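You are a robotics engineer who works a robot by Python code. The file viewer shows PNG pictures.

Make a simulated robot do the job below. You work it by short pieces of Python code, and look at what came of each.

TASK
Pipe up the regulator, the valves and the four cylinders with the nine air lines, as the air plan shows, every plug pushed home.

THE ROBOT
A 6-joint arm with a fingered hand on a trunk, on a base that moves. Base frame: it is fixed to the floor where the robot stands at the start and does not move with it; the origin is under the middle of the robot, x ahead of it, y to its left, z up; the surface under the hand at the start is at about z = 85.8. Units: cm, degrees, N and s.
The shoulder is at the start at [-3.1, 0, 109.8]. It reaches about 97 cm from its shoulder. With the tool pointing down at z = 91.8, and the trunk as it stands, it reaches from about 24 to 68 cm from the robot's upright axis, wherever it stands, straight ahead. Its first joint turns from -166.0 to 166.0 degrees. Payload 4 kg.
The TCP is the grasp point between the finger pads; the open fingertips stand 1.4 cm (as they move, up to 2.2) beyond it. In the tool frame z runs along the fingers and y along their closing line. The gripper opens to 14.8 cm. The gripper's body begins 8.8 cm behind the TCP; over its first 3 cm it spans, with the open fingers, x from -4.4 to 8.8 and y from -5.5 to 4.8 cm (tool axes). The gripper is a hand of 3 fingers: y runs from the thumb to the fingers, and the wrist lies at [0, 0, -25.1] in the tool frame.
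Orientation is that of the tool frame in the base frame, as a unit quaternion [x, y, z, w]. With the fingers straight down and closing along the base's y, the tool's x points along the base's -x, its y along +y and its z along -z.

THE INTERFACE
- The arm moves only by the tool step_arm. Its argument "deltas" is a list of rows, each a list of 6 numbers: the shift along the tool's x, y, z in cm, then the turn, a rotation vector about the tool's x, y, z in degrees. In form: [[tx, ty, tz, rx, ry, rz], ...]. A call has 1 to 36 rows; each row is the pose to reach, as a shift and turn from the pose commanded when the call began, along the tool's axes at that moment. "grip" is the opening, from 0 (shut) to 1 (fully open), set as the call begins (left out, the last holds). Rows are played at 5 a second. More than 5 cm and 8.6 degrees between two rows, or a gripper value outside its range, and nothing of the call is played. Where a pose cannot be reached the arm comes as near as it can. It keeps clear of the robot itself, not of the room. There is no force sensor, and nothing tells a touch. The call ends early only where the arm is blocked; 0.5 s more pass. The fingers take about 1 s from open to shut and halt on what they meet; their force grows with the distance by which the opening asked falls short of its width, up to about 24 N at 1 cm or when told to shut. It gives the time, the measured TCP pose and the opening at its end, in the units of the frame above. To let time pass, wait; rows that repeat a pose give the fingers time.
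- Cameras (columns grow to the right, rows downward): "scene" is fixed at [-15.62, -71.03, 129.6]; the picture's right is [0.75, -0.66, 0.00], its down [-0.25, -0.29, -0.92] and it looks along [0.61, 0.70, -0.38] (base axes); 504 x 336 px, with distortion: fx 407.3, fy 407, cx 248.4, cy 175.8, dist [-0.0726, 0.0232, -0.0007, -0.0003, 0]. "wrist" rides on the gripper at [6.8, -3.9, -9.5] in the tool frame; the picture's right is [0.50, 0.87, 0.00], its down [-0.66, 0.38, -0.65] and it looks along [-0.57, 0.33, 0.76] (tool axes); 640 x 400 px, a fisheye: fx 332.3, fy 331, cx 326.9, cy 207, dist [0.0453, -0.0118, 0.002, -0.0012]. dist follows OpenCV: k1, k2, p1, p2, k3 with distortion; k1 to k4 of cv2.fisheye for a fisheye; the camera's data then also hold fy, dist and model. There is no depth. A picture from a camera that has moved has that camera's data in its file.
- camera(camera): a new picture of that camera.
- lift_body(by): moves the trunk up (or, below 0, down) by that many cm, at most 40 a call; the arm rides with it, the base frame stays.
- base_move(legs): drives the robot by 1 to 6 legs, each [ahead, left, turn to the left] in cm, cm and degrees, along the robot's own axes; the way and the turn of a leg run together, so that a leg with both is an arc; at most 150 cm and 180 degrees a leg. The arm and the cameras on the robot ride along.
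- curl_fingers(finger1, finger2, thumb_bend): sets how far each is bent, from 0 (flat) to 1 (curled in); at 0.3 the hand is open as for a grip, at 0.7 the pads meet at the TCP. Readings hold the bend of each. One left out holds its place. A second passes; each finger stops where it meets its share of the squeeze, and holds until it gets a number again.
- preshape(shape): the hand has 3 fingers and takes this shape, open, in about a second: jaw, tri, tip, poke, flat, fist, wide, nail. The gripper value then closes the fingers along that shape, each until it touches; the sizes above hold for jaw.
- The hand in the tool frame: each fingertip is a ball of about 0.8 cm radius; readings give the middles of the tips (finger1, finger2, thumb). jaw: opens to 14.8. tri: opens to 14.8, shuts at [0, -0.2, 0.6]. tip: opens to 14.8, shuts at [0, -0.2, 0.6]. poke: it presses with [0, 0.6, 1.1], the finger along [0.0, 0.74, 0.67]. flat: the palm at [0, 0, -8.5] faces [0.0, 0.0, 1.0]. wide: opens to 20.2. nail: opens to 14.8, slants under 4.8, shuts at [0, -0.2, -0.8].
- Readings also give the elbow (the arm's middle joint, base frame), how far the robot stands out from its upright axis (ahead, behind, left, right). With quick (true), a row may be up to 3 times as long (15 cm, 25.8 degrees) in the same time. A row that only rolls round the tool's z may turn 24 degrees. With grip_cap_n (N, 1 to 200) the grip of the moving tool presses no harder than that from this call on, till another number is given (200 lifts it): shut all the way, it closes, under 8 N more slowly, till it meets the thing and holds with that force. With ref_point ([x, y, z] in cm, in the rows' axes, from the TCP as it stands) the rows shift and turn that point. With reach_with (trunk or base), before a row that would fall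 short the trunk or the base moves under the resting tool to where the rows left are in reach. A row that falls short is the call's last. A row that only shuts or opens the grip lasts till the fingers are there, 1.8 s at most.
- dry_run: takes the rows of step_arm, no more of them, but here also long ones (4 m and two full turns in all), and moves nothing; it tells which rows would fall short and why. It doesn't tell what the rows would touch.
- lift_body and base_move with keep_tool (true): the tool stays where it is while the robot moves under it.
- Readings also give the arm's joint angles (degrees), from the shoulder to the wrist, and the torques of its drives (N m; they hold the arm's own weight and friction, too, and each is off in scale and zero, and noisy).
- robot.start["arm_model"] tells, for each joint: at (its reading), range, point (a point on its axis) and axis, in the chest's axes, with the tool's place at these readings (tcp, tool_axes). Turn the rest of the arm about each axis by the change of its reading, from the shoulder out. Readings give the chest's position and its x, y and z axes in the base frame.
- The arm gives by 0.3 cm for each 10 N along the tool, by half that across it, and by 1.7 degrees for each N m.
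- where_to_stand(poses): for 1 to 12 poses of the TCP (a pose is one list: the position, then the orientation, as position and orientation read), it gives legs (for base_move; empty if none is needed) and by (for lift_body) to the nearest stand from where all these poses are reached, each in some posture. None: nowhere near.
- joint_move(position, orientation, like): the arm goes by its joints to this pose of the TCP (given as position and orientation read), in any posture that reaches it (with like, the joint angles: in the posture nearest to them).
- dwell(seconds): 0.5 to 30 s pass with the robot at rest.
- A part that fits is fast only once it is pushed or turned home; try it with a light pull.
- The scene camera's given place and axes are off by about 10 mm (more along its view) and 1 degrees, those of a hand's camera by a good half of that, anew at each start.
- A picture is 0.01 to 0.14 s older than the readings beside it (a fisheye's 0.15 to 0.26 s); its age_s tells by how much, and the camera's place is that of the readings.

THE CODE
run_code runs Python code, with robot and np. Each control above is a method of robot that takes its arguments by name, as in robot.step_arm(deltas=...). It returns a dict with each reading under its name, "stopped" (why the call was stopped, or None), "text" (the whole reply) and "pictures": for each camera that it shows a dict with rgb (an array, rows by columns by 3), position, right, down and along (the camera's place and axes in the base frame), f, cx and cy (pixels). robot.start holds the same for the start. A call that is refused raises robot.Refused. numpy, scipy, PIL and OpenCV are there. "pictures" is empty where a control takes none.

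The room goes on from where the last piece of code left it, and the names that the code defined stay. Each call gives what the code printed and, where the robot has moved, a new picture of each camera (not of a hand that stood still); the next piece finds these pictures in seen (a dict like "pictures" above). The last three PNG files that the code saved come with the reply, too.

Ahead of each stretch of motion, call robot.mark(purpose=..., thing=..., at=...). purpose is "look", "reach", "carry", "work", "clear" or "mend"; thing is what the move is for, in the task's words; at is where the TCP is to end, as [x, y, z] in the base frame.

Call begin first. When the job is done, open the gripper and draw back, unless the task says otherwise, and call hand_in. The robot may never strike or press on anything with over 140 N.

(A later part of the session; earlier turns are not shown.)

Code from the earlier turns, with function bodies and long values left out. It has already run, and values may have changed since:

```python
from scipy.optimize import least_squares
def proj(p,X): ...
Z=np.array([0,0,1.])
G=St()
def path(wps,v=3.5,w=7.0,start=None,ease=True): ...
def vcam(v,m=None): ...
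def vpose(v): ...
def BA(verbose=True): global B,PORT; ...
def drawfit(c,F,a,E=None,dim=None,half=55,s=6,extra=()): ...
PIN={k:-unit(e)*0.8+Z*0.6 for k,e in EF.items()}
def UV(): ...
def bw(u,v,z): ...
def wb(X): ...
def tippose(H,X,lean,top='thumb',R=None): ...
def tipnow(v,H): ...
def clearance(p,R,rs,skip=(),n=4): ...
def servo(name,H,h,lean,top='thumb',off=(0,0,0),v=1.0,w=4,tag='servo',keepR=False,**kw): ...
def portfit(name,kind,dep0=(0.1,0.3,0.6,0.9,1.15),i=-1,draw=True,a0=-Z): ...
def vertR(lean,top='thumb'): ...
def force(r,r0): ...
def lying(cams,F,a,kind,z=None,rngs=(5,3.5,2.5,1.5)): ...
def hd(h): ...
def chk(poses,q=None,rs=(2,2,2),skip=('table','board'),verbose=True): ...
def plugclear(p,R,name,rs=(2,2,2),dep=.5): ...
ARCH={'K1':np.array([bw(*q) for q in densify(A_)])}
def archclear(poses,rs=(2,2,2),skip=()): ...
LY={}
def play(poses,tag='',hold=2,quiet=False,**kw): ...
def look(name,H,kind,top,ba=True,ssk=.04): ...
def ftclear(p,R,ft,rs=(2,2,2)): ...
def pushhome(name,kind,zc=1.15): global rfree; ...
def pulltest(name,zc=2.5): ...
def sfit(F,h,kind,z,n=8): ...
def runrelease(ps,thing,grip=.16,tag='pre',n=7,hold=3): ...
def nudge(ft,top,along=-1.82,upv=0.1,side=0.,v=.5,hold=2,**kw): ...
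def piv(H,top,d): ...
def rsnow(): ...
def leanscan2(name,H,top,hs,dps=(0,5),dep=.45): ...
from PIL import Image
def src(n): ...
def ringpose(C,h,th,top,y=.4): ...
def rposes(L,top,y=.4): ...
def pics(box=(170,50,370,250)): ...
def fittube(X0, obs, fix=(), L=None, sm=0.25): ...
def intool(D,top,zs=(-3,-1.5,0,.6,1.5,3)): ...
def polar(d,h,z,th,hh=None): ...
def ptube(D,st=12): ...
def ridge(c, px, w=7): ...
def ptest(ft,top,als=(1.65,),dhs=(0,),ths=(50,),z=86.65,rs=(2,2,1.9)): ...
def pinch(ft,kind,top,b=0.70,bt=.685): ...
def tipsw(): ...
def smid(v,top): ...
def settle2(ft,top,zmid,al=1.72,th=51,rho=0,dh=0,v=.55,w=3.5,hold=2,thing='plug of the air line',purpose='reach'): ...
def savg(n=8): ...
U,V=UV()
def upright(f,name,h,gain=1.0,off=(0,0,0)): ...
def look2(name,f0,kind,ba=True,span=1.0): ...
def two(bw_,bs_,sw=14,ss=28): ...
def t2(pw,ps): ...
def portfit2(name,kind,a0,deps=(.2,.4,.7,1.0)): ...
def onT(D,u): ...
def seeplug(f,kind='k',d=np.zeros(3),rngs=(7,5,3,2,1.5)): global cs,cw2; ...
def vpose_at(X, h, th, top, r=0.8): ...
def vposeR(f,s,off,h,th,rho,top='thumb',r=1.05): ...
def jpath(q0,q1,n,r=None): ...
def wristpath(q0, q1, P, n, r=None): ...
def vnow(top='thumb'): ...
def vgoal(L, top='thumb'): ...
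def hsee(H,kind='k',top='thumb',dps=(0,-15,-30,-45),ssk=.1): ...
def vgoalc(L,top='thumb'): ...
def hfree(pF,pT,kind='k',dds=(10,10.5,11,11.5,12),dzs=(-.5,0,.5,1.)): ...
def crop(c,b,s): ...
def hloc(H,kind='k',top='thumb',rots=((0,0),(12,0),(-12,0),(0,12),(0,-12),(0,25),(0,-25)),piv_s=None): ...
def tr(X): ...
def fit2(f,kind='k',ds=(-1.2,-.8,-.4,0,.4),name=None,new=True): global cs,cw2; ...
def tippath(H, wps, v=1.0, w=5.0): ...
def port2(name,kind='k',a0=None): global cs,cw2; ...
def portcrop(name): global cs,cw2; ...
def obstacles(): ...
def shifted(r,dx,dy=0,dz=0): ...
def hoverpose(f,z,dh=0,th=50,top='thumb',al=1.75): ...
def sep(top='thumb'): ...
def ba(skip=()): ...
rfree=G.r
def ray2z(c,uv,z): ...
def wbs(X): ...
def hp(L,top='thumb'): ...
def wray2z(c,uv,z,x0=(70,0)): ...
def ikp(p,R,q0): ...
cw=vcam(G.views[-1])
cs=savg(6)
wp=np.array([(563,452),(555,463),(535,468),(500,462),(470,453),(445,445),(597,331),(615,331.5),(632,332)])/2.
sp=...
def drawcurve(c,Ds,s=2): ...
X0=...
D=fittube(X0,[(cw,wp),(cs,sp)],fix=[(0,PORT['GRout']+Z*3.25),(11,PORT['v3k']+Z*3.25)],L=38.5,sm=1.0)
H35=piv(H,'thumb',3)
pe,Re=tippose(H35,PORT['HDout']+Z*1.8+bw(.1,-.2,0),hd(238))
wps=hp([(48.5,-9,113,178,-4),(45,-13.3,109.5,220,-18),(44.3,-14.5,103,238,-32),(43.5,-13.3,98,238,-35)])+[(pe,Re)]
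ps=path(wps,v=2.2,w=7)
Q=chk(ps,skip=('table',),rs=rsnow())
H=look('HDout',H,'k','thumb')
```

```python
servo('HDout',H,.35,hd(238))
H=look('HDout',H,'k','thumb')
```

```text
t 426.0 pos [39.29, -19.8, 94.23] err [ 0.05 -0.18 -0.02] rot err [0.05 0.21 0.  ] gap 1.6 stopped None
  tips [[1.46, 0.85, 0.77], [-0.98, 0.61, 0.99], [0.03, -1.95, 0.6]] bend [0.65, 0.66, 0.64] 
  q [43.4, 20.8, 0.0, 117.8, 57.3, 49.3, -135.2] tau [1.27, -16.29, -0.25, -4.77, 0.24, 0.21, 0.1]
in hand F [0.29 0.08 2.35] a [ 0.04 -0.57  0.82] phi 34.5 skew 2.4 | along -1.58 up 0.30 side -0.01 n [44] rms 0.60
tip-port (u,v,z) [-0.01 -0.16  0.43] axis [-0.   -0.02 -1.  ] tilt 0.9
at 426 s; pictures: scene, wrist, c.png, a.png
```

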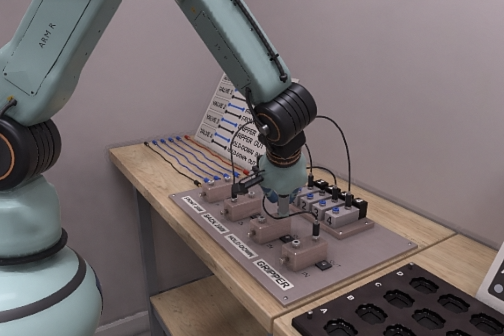

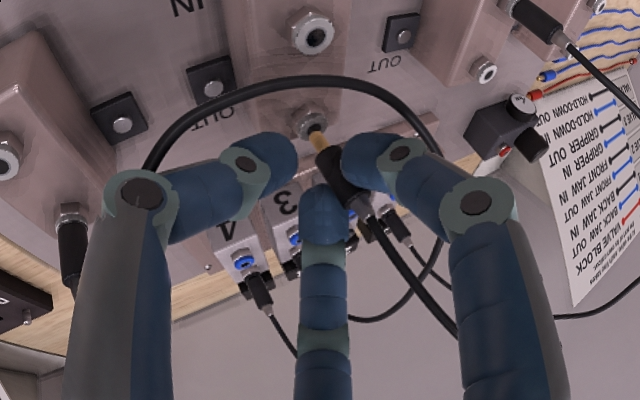

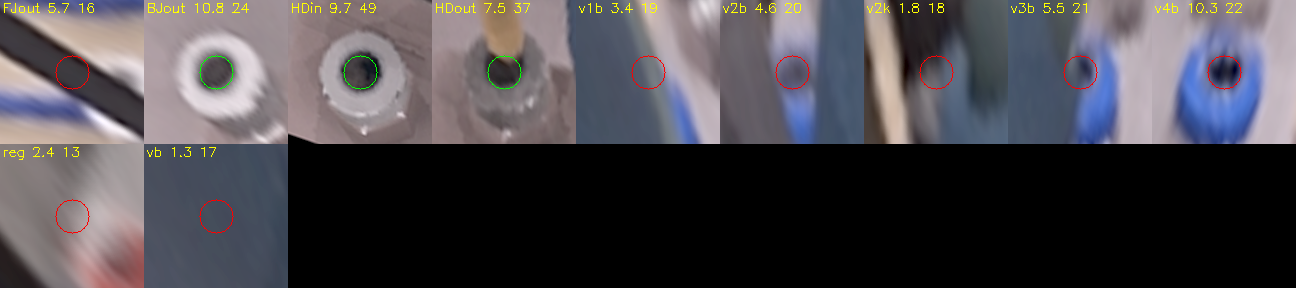

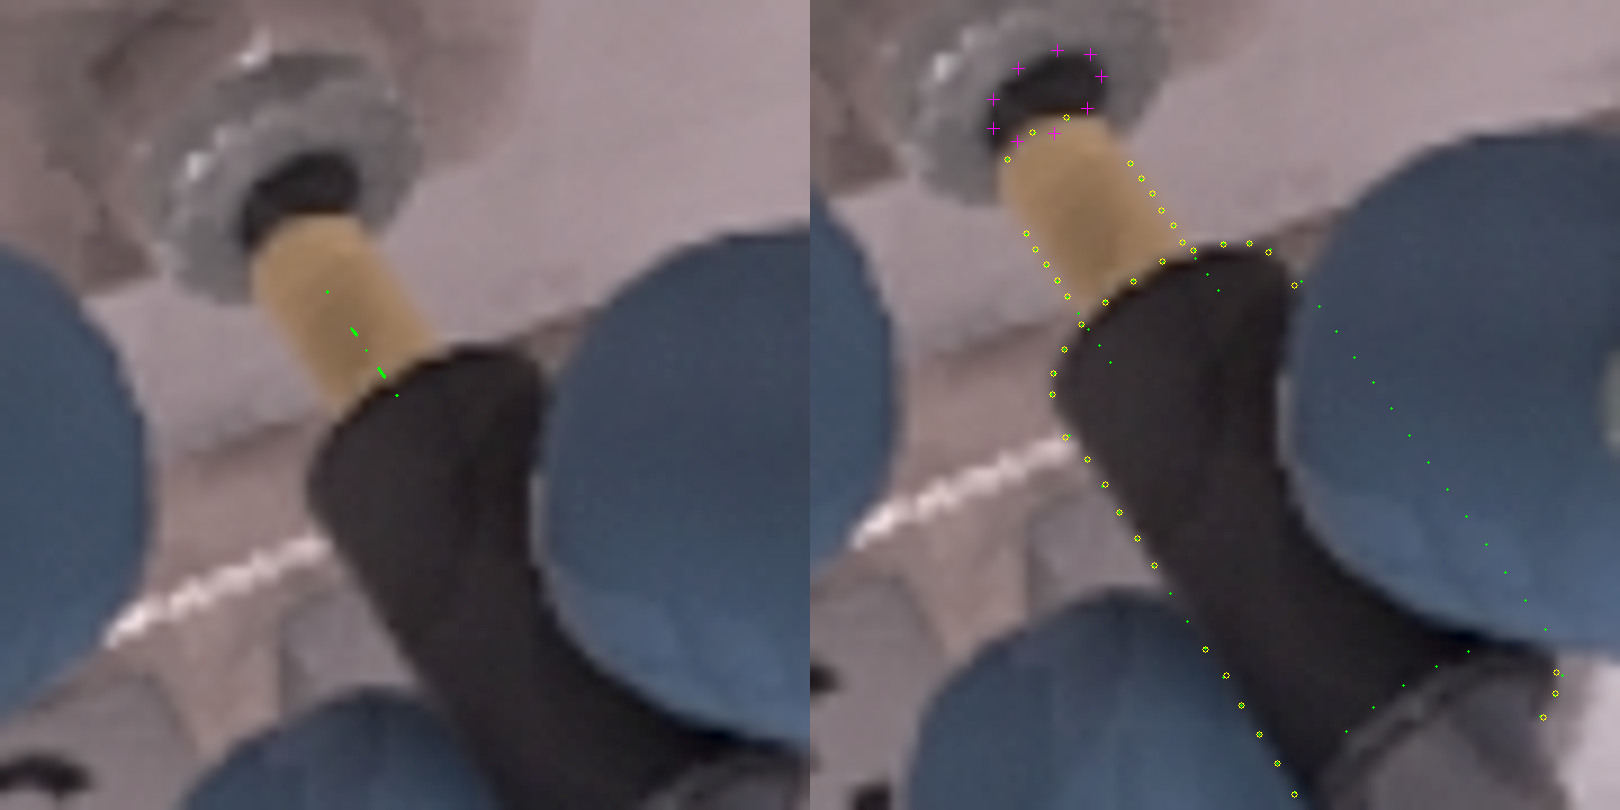

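```python
def goin(name,H,kind,dep=.58,g=1.0,thing=None):
    global rfree
    rfree=G.r; vw=G.views[-1]; T,a=tipnow(vw,H); d=PORT[name]-T; h=-d[2]; d[2]=0
    p1=G.p+d*g-Z*(h-.14); p2=p1-Z*(.14+dep)
    robot.mark(purpose='work',thing='enter the plug into '+name,at=p2.tolist())
    play([(G.p+d*g-Z*(h-.14)*.4,G.R)]+path([(p1,G.R),(p2,G.R)],v=.25,ease=False,start=(G.p+d*g-Z*(h-.14)*.4,G.R)),tag='enter',hold=3)
    print(force(G.r,rfree),sep()); f=portfit(name,kind,dep0=(.05,.2,.35,.5)); portcrop(name); return f
f=goin('HDout',H,'k')
```

```text
t 427.7 pos [39.17, -19.53, 93.2] err [-0.1  -0.07 -0.04] rot err [0.15 0.17 0.02] gap 1.61 stopped None
  tips [[1.46, 0.85, 0.77], [-1.02, 0.71, 1.01], [0.03, -1.95, 0.6]] bend [0.65, 0.66, 0.64] 
  q [43.0, 21.8, 0.0, 118.3, 58.7, 48.2, -136.7] tau [1.44, -15.17, -0.13, -4.06, -0.01, 0.08, 0.05]
[0.66 0.01 1.94] 2.5
gap 0.84 axis [-0.03 -0.1  -0.99] tilt 5.8 at port [0.   0.04] [46] rms 0.66 sd [0.02 0.01 0.02 0.01 0.02] | tool F [0.22 0.33 2.09] [ 0.02 -0.63  0.77]
at 428 s; pictures: scene, wrist, a.png, b.png
```

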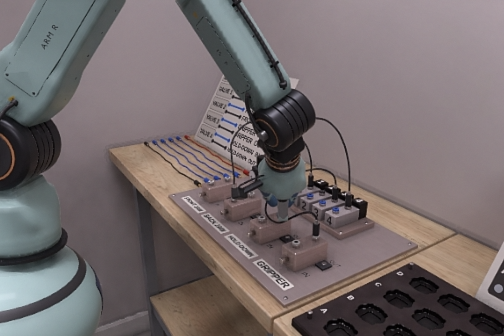

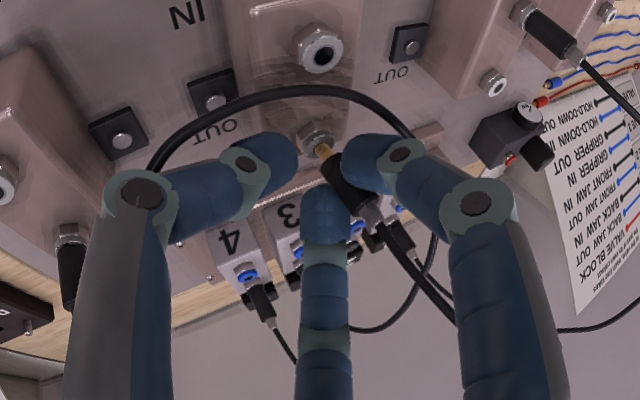

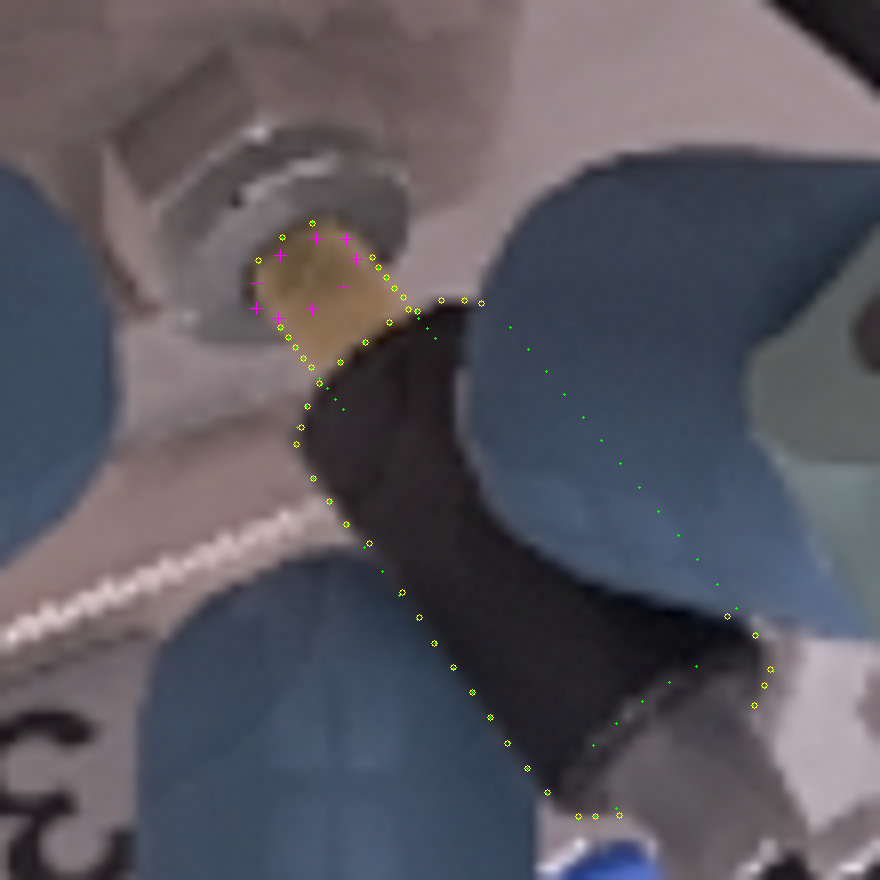

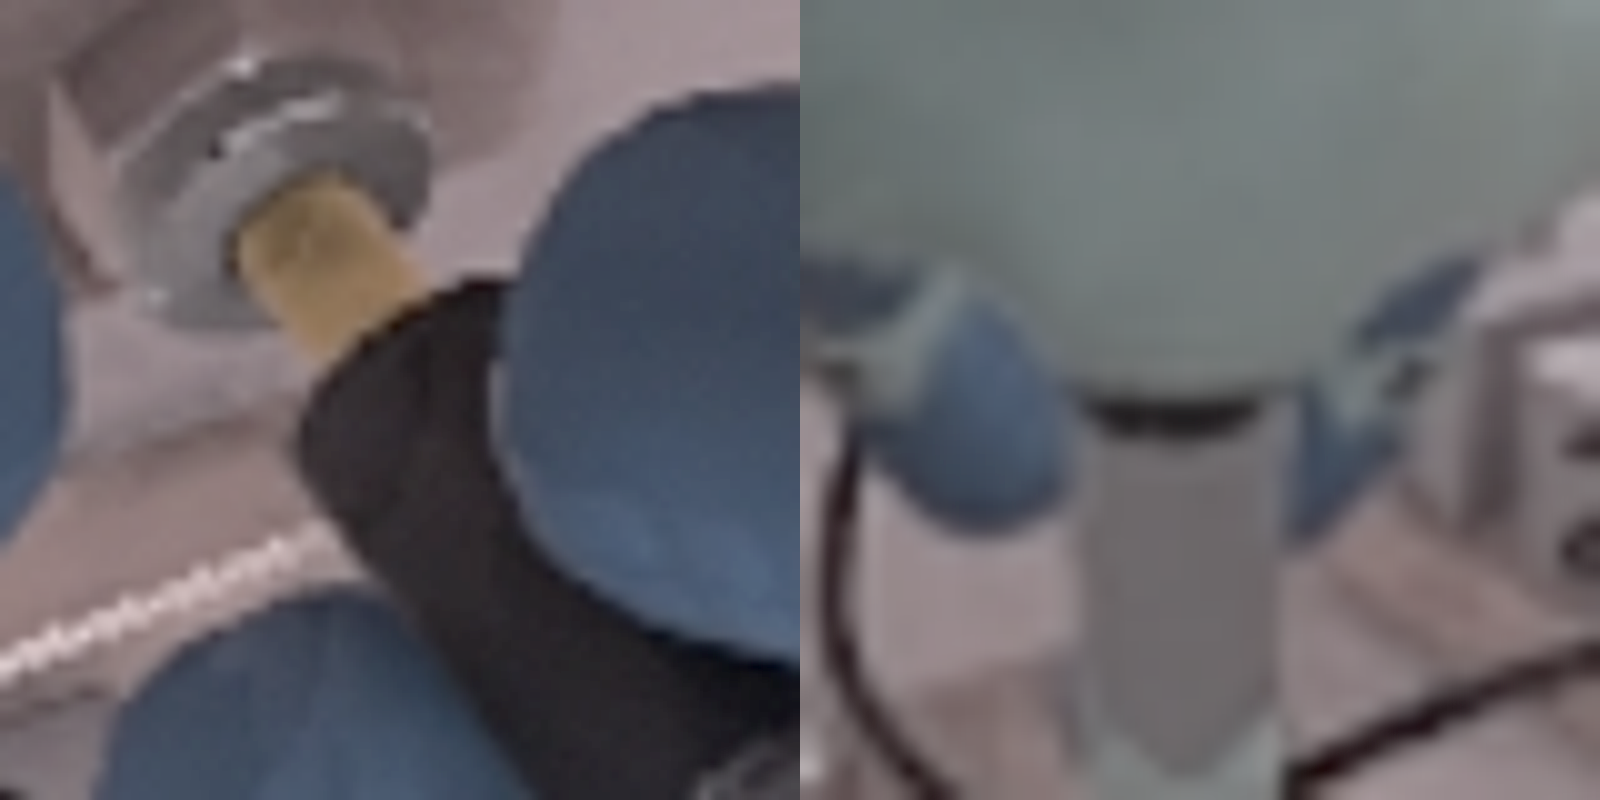

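```python
def swingplan(name,L,dep=.35,zc=3.1,verbose=True):
    P=PORT[name]; vw=G.views[-1]; p0,R0=vpose(vw); off=G.p-p0; dR=G.R*R0.inv(); R1=vertR(hd(L)); p1=P+Z*zc
    ps=path([(p1,R1)],v=1.0,w=6,start=(p0,R0))
    if verbose:
        print('plug',[plugclear(p,R,name,dep=dep)[0] for p,R in ps], min(clearance(p,R,[2.05]*3,skip=('c_'+name,),n=1)[0] for p,R in ps+[(P+Z*1.8,R1)]), archclear(ps)[:2]); chk(ps,skip=('table','board','c_'+name))
    off[2]=0
    pa=G.p+Z*.1; return [(pa,G.R)]*3+path([(p1+off*.5,dR*R1)],v=1.0,w=6,start=(pa,G.R))
def swing(name,kind,ps):
    robot.mark(purpose='reach',thing='plug standing in '+name,at=ps[-1][0].tolist())
    play(ps,tag='swing',grip=.17,hold=2); ba([name]); f=portfit(name,kind,dep0=(0.2,0.35,0.5)); portcrop(name); print('TCP-port',wb(vpose(G.views[-1])[0]-PORT[name])); return f
ps=swingplan('HDout',238)
assert min(plugclear(p,R,'HDout',dep=.35)[0] for p,R in ps)>-.05
f=swing('HDout','k',ps)
```

```text
plug [0.16, 0.19, 0.24, 0.31, 0.39, 0.48, 0.52] (1.17, 'th.2', 'HD') [(-1.2, 'th.0', 'K3', 2), (6.4, 'f1.0', 'K1', 6)]
rows 7 end q [ 24.  19.   0. 109.   5.  44. -76.] min margin [123.  97.  99.  29. 109.  69.  40.] min q6 40 max step 11 err 0.00 clear ((1.19, 'th.2', 'HD'), 0)
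t 430.5 pos [40.13, -18.46, 93.85] err [ 0.03 -0.01 -0.05] rot err [ 0.26  0.32 -0.25] gap 2.43 stopped None
  tips [[1.77, 0.96, 0.55], [-1.76, 0.99, 0.59], [-0.07, -1.99, 0.6]] bend [0.63, 0.63, 0.64] 
  q [24.2, 19.0, 0.0, 109.3, 5.3, 43.9, -76.0] tau [1.39, -16.73, 0.05, -5.62, 0.06, -0.1, 0.0]
gap 0.89 axis [-0.01 -0.08 -1.  ] tilt 4.9 at port [0.06 0.01] [48] rms 0.80 sd [0.02 0.01 0.04 0.   0.01] | tool F [-0.02  0.1   2.19] [-0.04 -0.08  1.  ]
TCP-port [0.   0.02 3.08]
at 431 s; pictures: scene, wrist, a.png, b.png
```

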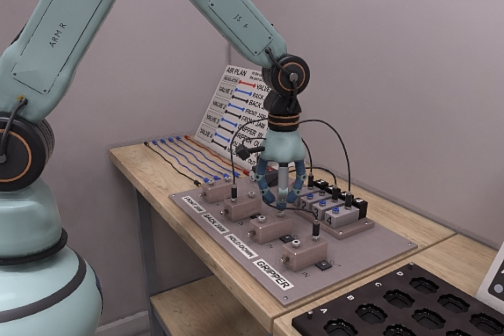

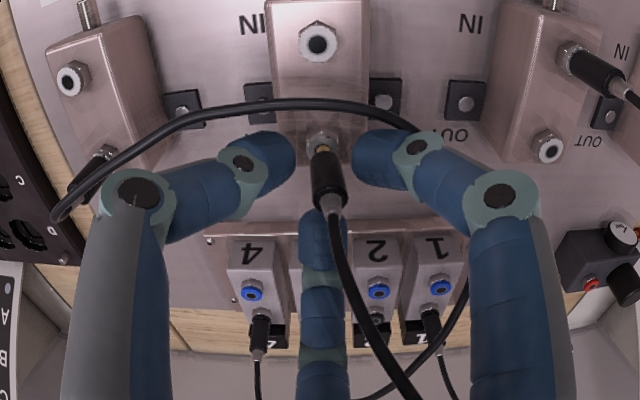

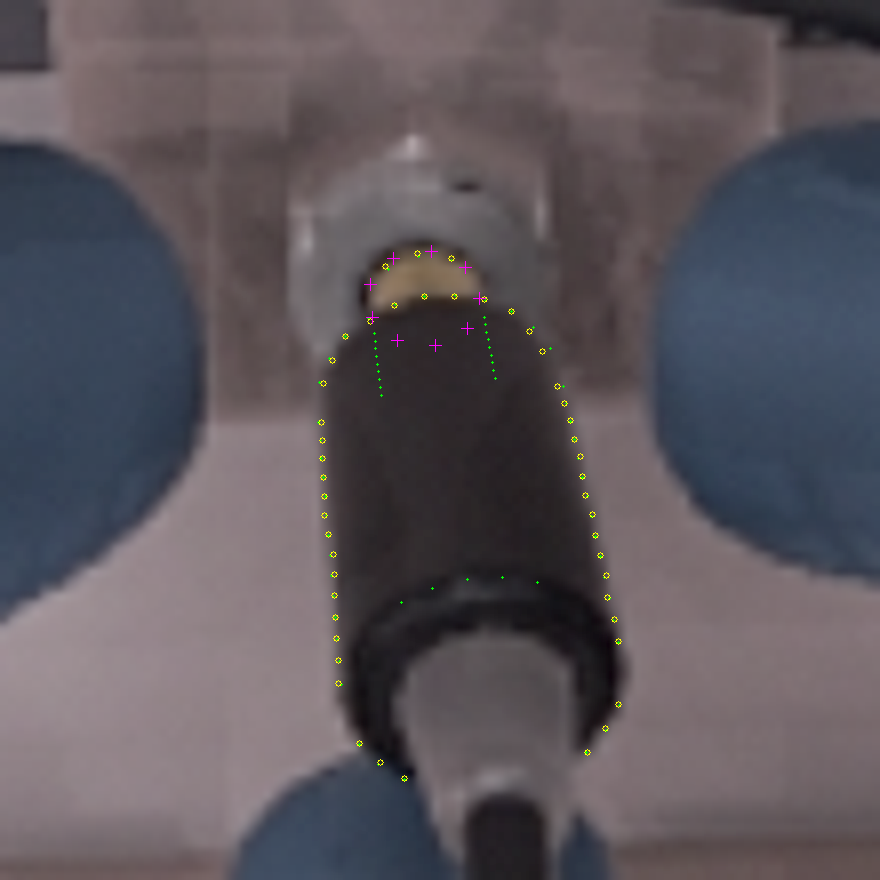

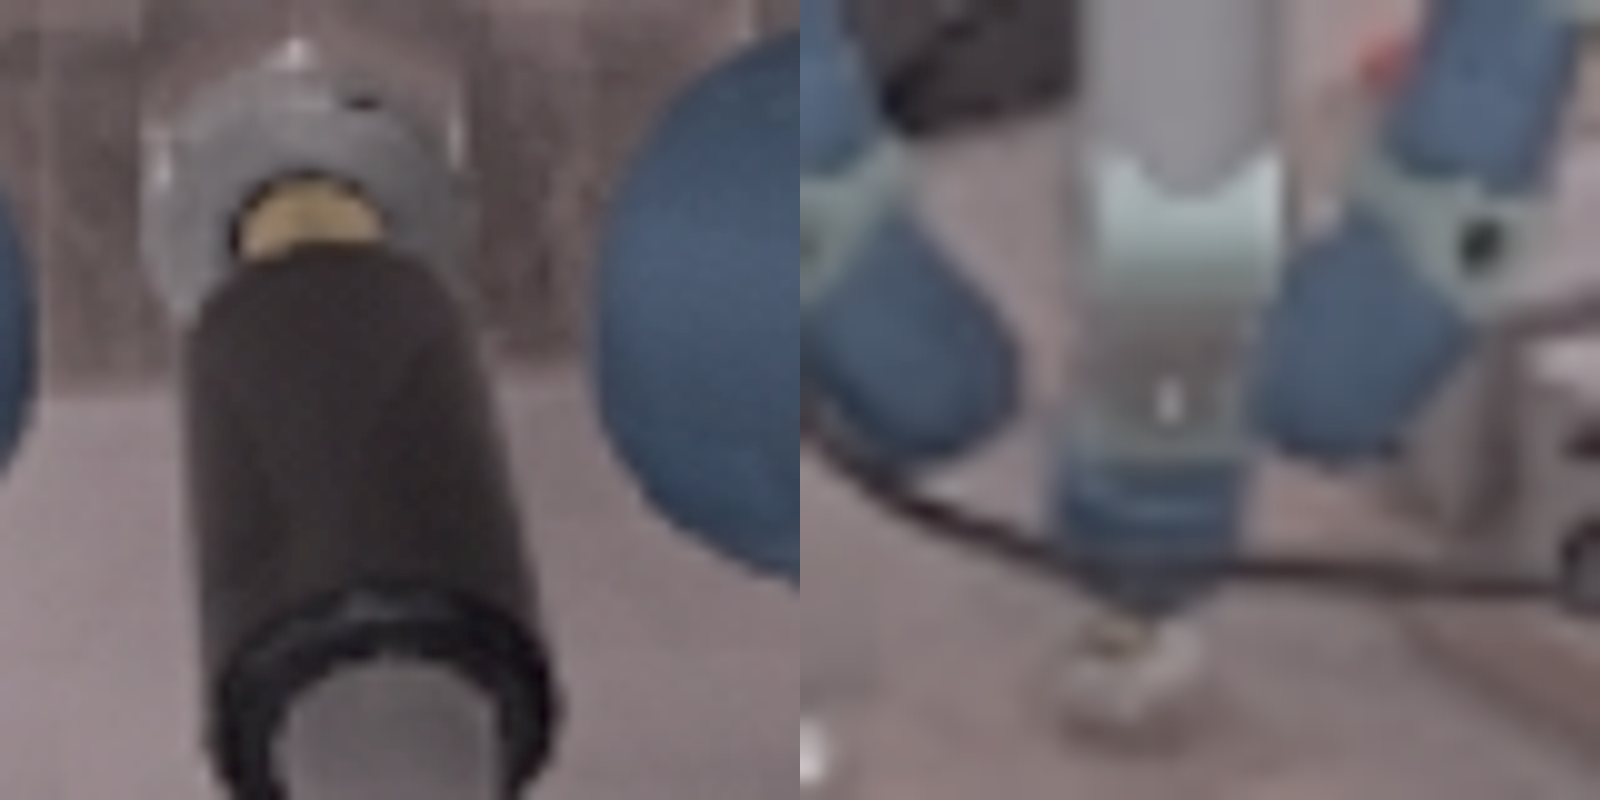

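```python
def seat(name,kind,zc=1.1):
    pushhome(name,kind,zc); z=G.r['position'][2]-PORT[name][2]; portcrop(name); Image.open('b.png').save('a.png')
    pulltest(name,z+.62)
seat('HDout','k')
```

```text
t 433.7 pos [39.91, -18.65, 92.76] err [-0.18 -0.19  0.86] rot err [ 0.24 -0.05 -0.35] gap 0.65 stopped None
  tips [[0.95, 0.25, 0.52], [-0.98, 0.7, 0.55], [0.04, -0.75, 0.42]] bend [0.69, 0.68, 0.69] 
  q [24.3, 20.2, 0.0, 109.8, 5.7, 41.9, -76.5] tau [-1.49, -7.28, -0.13, -1.28, 0.64, -0.7, 0.02]
  cmd 1.10 TCP over port 1.96 force [-3.53 -2.9  21.63]
  cmd 2.58 TCP over port 2.06 force [ -1.27  -1.93 -11.11]
at 435 s; pictures: scene, wrist, a.png, b.png
```

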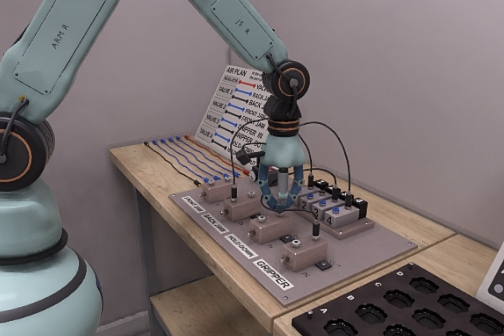

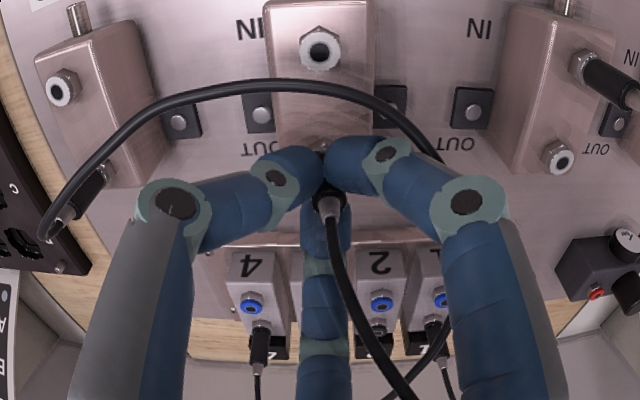

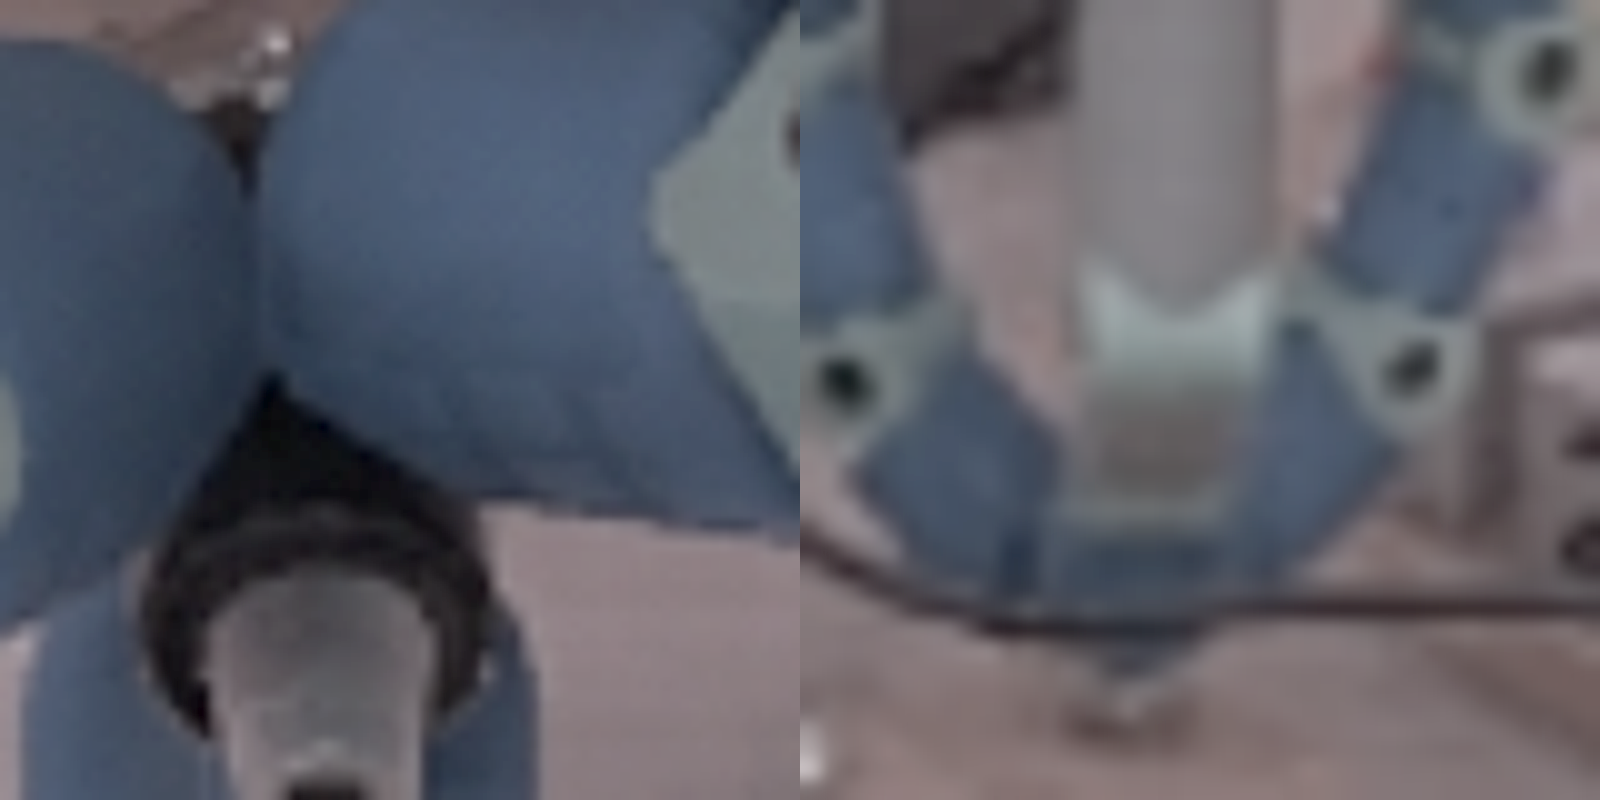

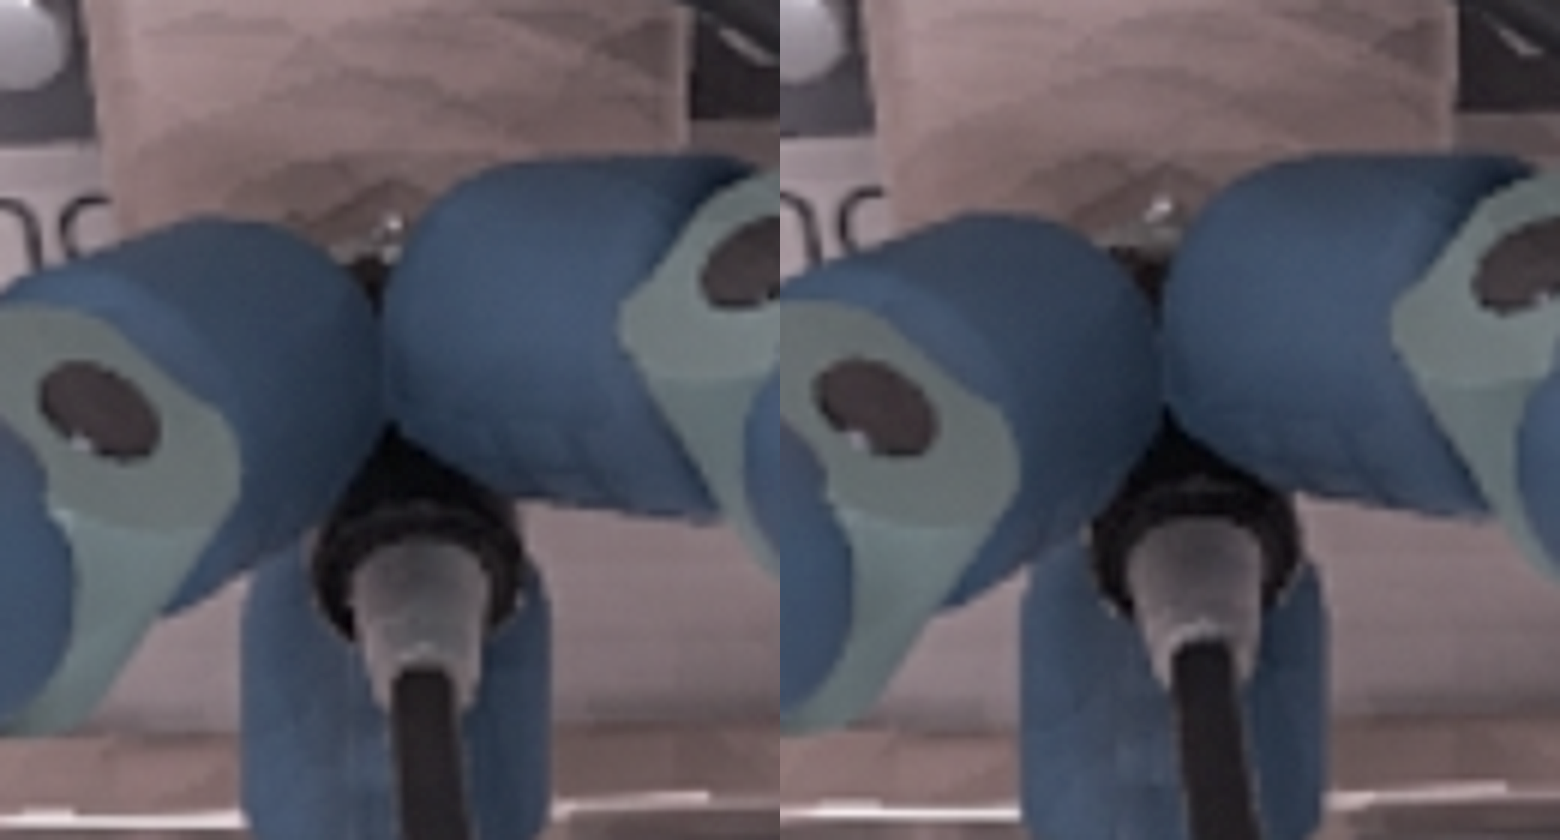

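```python
print({k:(np.round(wb(f['F']),2).tolist(),round(float(np.degrees(np.arctan2(f['a']@V,f['a']@U))))) for k,f in LY.items()} if isinstance(LY,dict) else LY)
cs=savg(12); Image.fromarray(crop(cs,(105,125,285,205),9)).save('s.png')
# which earlier wrist views saw the far plugs best
X=bw(45,64,85.6); o=[]
for i,v in enumerate(G.views):
    c=vcam(v); uv=proj(c,X)
    if (X-c['position'])@c['along']>0 and 20<uv[0]<620 and 20<uv[1]<380: o.append((round(float(np.linalg.norm(X-c['position']))),i,np.round(uv).tolist(),round(float(c['position'][2]))))
print(sorted(o)[:12])
```

```text
{'K2': ([39.42, 21.35, 85.66], -90), 'B_a': ([42.5, 21.36, 85.68], -90), 'B_b': ([45.55, 21.36, 85.72], -90), 'B_c': ([48.67, 21.37, 85.7], -90), 'B_d': ([51.76, 21.37, 85.69], -90), 'R': ([55.03, 20.92, 85.69], -91)}
[(43, 49, [524.0, 167.0], 96), (43, 50, [524.0, 166.0], 96), (44, 48, [508.0, 163.0], 98), (63, 93, [569.0, 36.0], 101), (64, 94, [528.0, 71.0], 97), (64, 98, [539.0, 83.0], 96), (64, 99, [539.0, 83.0], 96), (65, 12, [544.0, 334.0], 107), (65, 95, [534.0, 72.0], 96), (65, 96, [534.0, 72.0], 96), (65, 97, [533.0, 72.0], 96), (65, 208, [97.0, 189.0], 96)]
at 435 s; pictures: s.png
```

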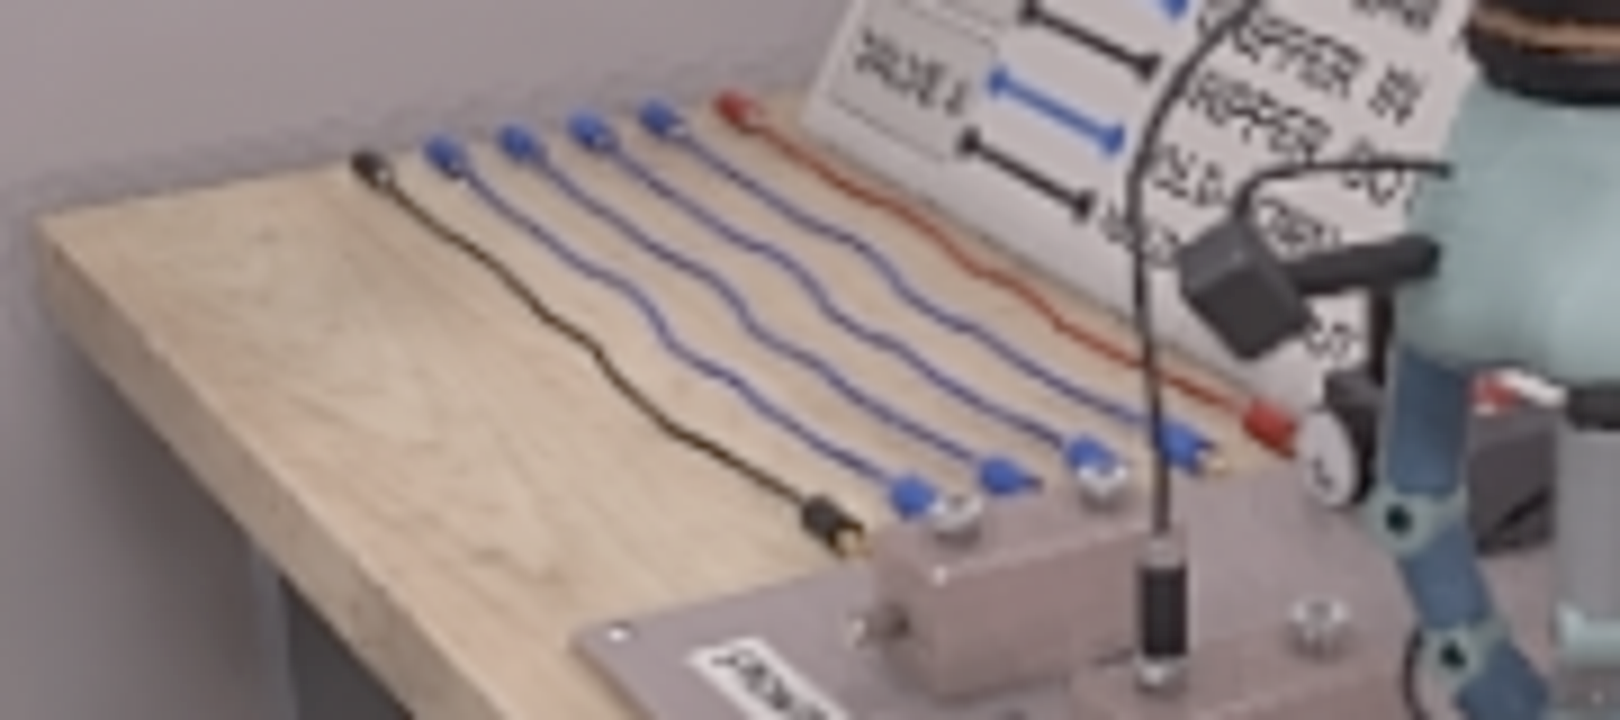

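```python
print(G.views[48]['tag'],wb(vcam(G.views[48])['position']))
Image.fromarray(crop(vcam(G.views[48]),(440,60,620,260),6)).save('a.png')
Image.fromarray(crop(cs,(0,0,300,336),4)).save('b.png')
for uv in [(105+38/9,125+220/9),(105+360/9,125+150/9),(105+800/9,125+92/9)]: print('edge',wb(ray2z(cs,uv,85.0)))
for uv in [(372,170),(445,155),(518,142),(590,130),(660,118),(737,106),(828,518)]: print('plug',wb(ray2z(cs,(105+uv[0]/9-.5,125+uv[1]/9-.5),85.63)))
```

```text
pre [27.34 25.66 97.88]
edge [27.17 68.19 85.  ]
edge [40.99 70.55 85.  ]
edge [60.1  68.79 85.  ]
plug [39.92 66.27 85.63]
plug [43.14 66.69 85.63]
plug [46.33 66.86 85.63]
plug [49.5  66.91 85.63]
plug [52.66 67.01 85.63]
plug [56.15 66.96 85.63]
plug [39.96 23.65 85.63]
at 435 s; pictures: a.png, b.png
```

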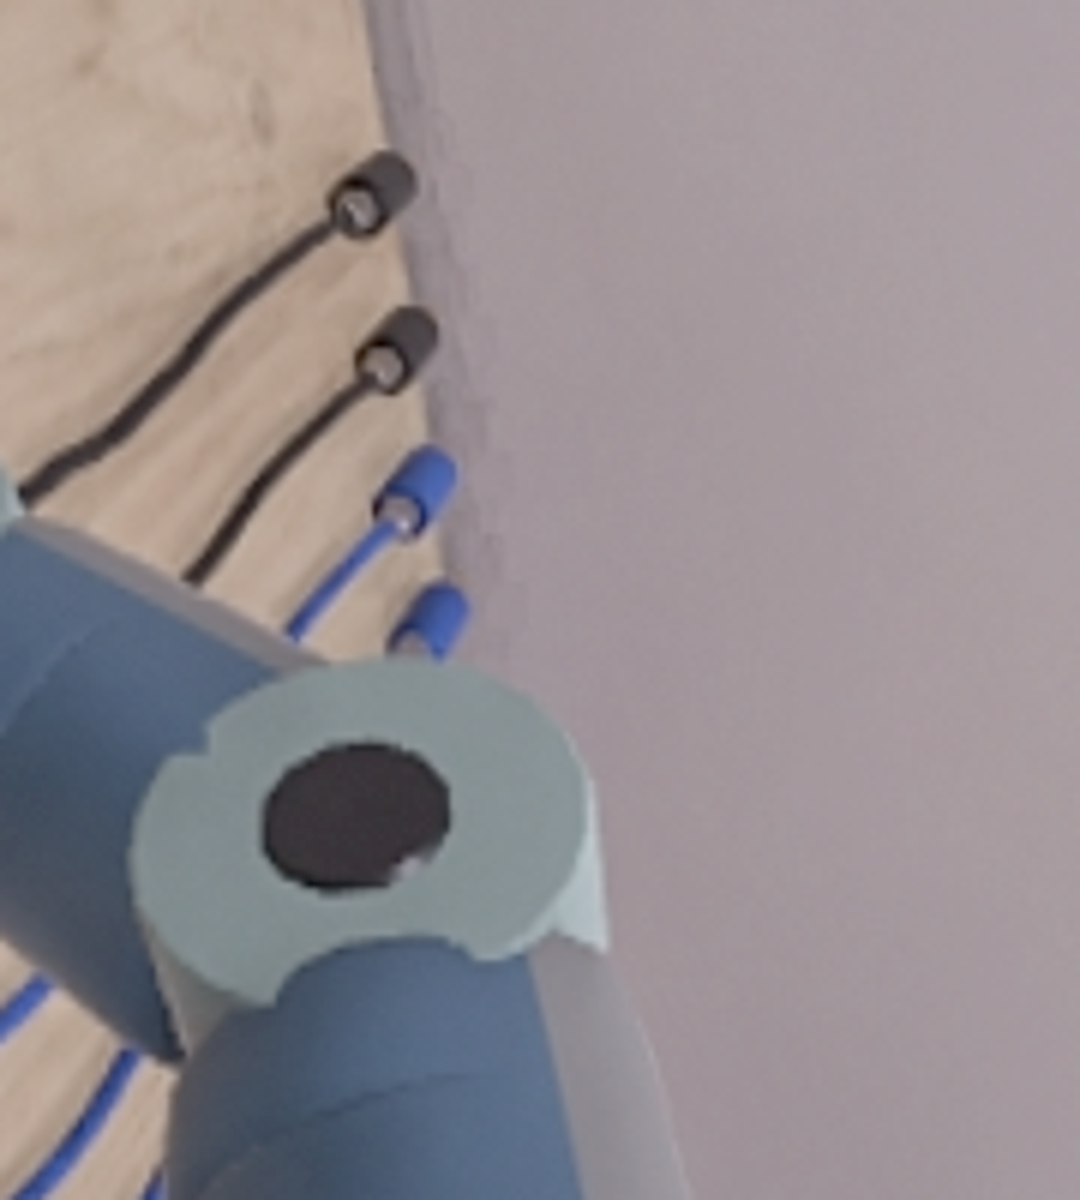

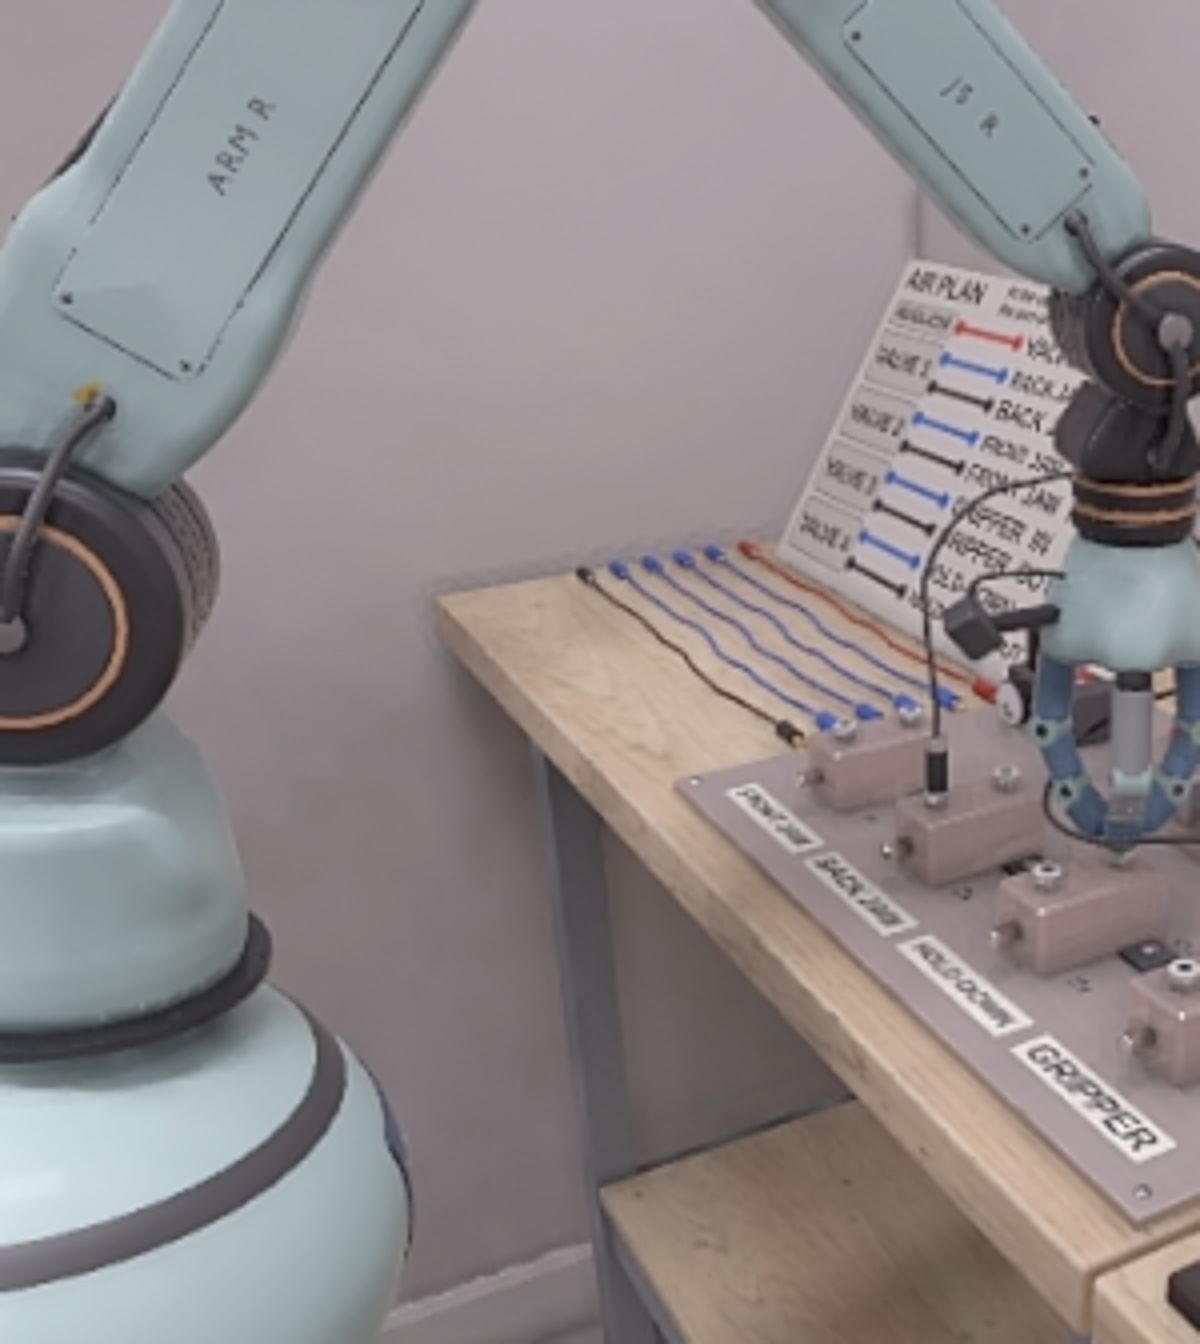

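```python
so=least_squares(lambda x:proj(cs,bw(76.5,x[0],x[1]))-np.array([917/4-.5,220/4-.5]),[70,100]); print('corner v,z',so.x)
c48=vcam(G.views[48])
for uv in [(357,10),(385,130),(412,290),(440,540)]: print('edge',wb(wray2z(c48,(440+uv[0]/6-.5,60+uv[1]/6-.5),85.0,(45,55))))
for uv in [(358,210),(382,370),(398,514)]: print('rear face',wb(wray2z(c48,(440+uv[0]/6-.5,60+uv[1]/6-.5),85.63,(45,55))))
best=None
for dv in (-1.5,-.7,0,.7,1.5):
    f=lying([c48,vcam(G.views[49]),cs],bw(39.4,66.5+dv,85.63),hd(90),'k',85.63); print(wb(f['F']),np.degrees(np.arctan2(f['a']@V,f['a']@U)).round(),f['n'],round(f['rms'],2))
    if best is None or sum(f['n'])/(.3+f['rms'])>best[0]: best=(sum(f['n'])/(.3+f['rms']),f)
fF=best[1]
Image.fromarray(np.hstack([drawfit(c48,fF['F'],fF['a'],None,None,20,18),drawfit(cs,fF['F'],fF['a'],None,None,20,18)])).save('a.png')
v=G.views[208]; Image.fromarray(crop(vcam(v),(0,60,200,300),5)).save('b.png')
```

```text
corner v,z [ 69.38 114.7 ]
edge [32.96 68.15 85.  ]
edge [35.64 68.63 85.  ]
edge [39.26 68.83 85.  ]
edge [45.11 68.7  85.  ]
rear face [36.24 63.85 85.63]
rear face [39.51 63.88 85.63]
rear face [42.53 63.77 85.63]
[39.51 66.33 85.58] 90.0 [39, 38, 6] 0.69
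[39.51 66.33 85.58] 90.0 [39, 38, 6] 0.69
[39.51 66.33 85.58] 90.0 [39, 38, 6] 0.69
[39.51 66.33 85.58] 90.0 [39, 38, 5] 0.66
[38.97 67.83 85.62] 104.0 [13, 11, 3] 0.87
at 435 s; pictures: a.png, b.png
```

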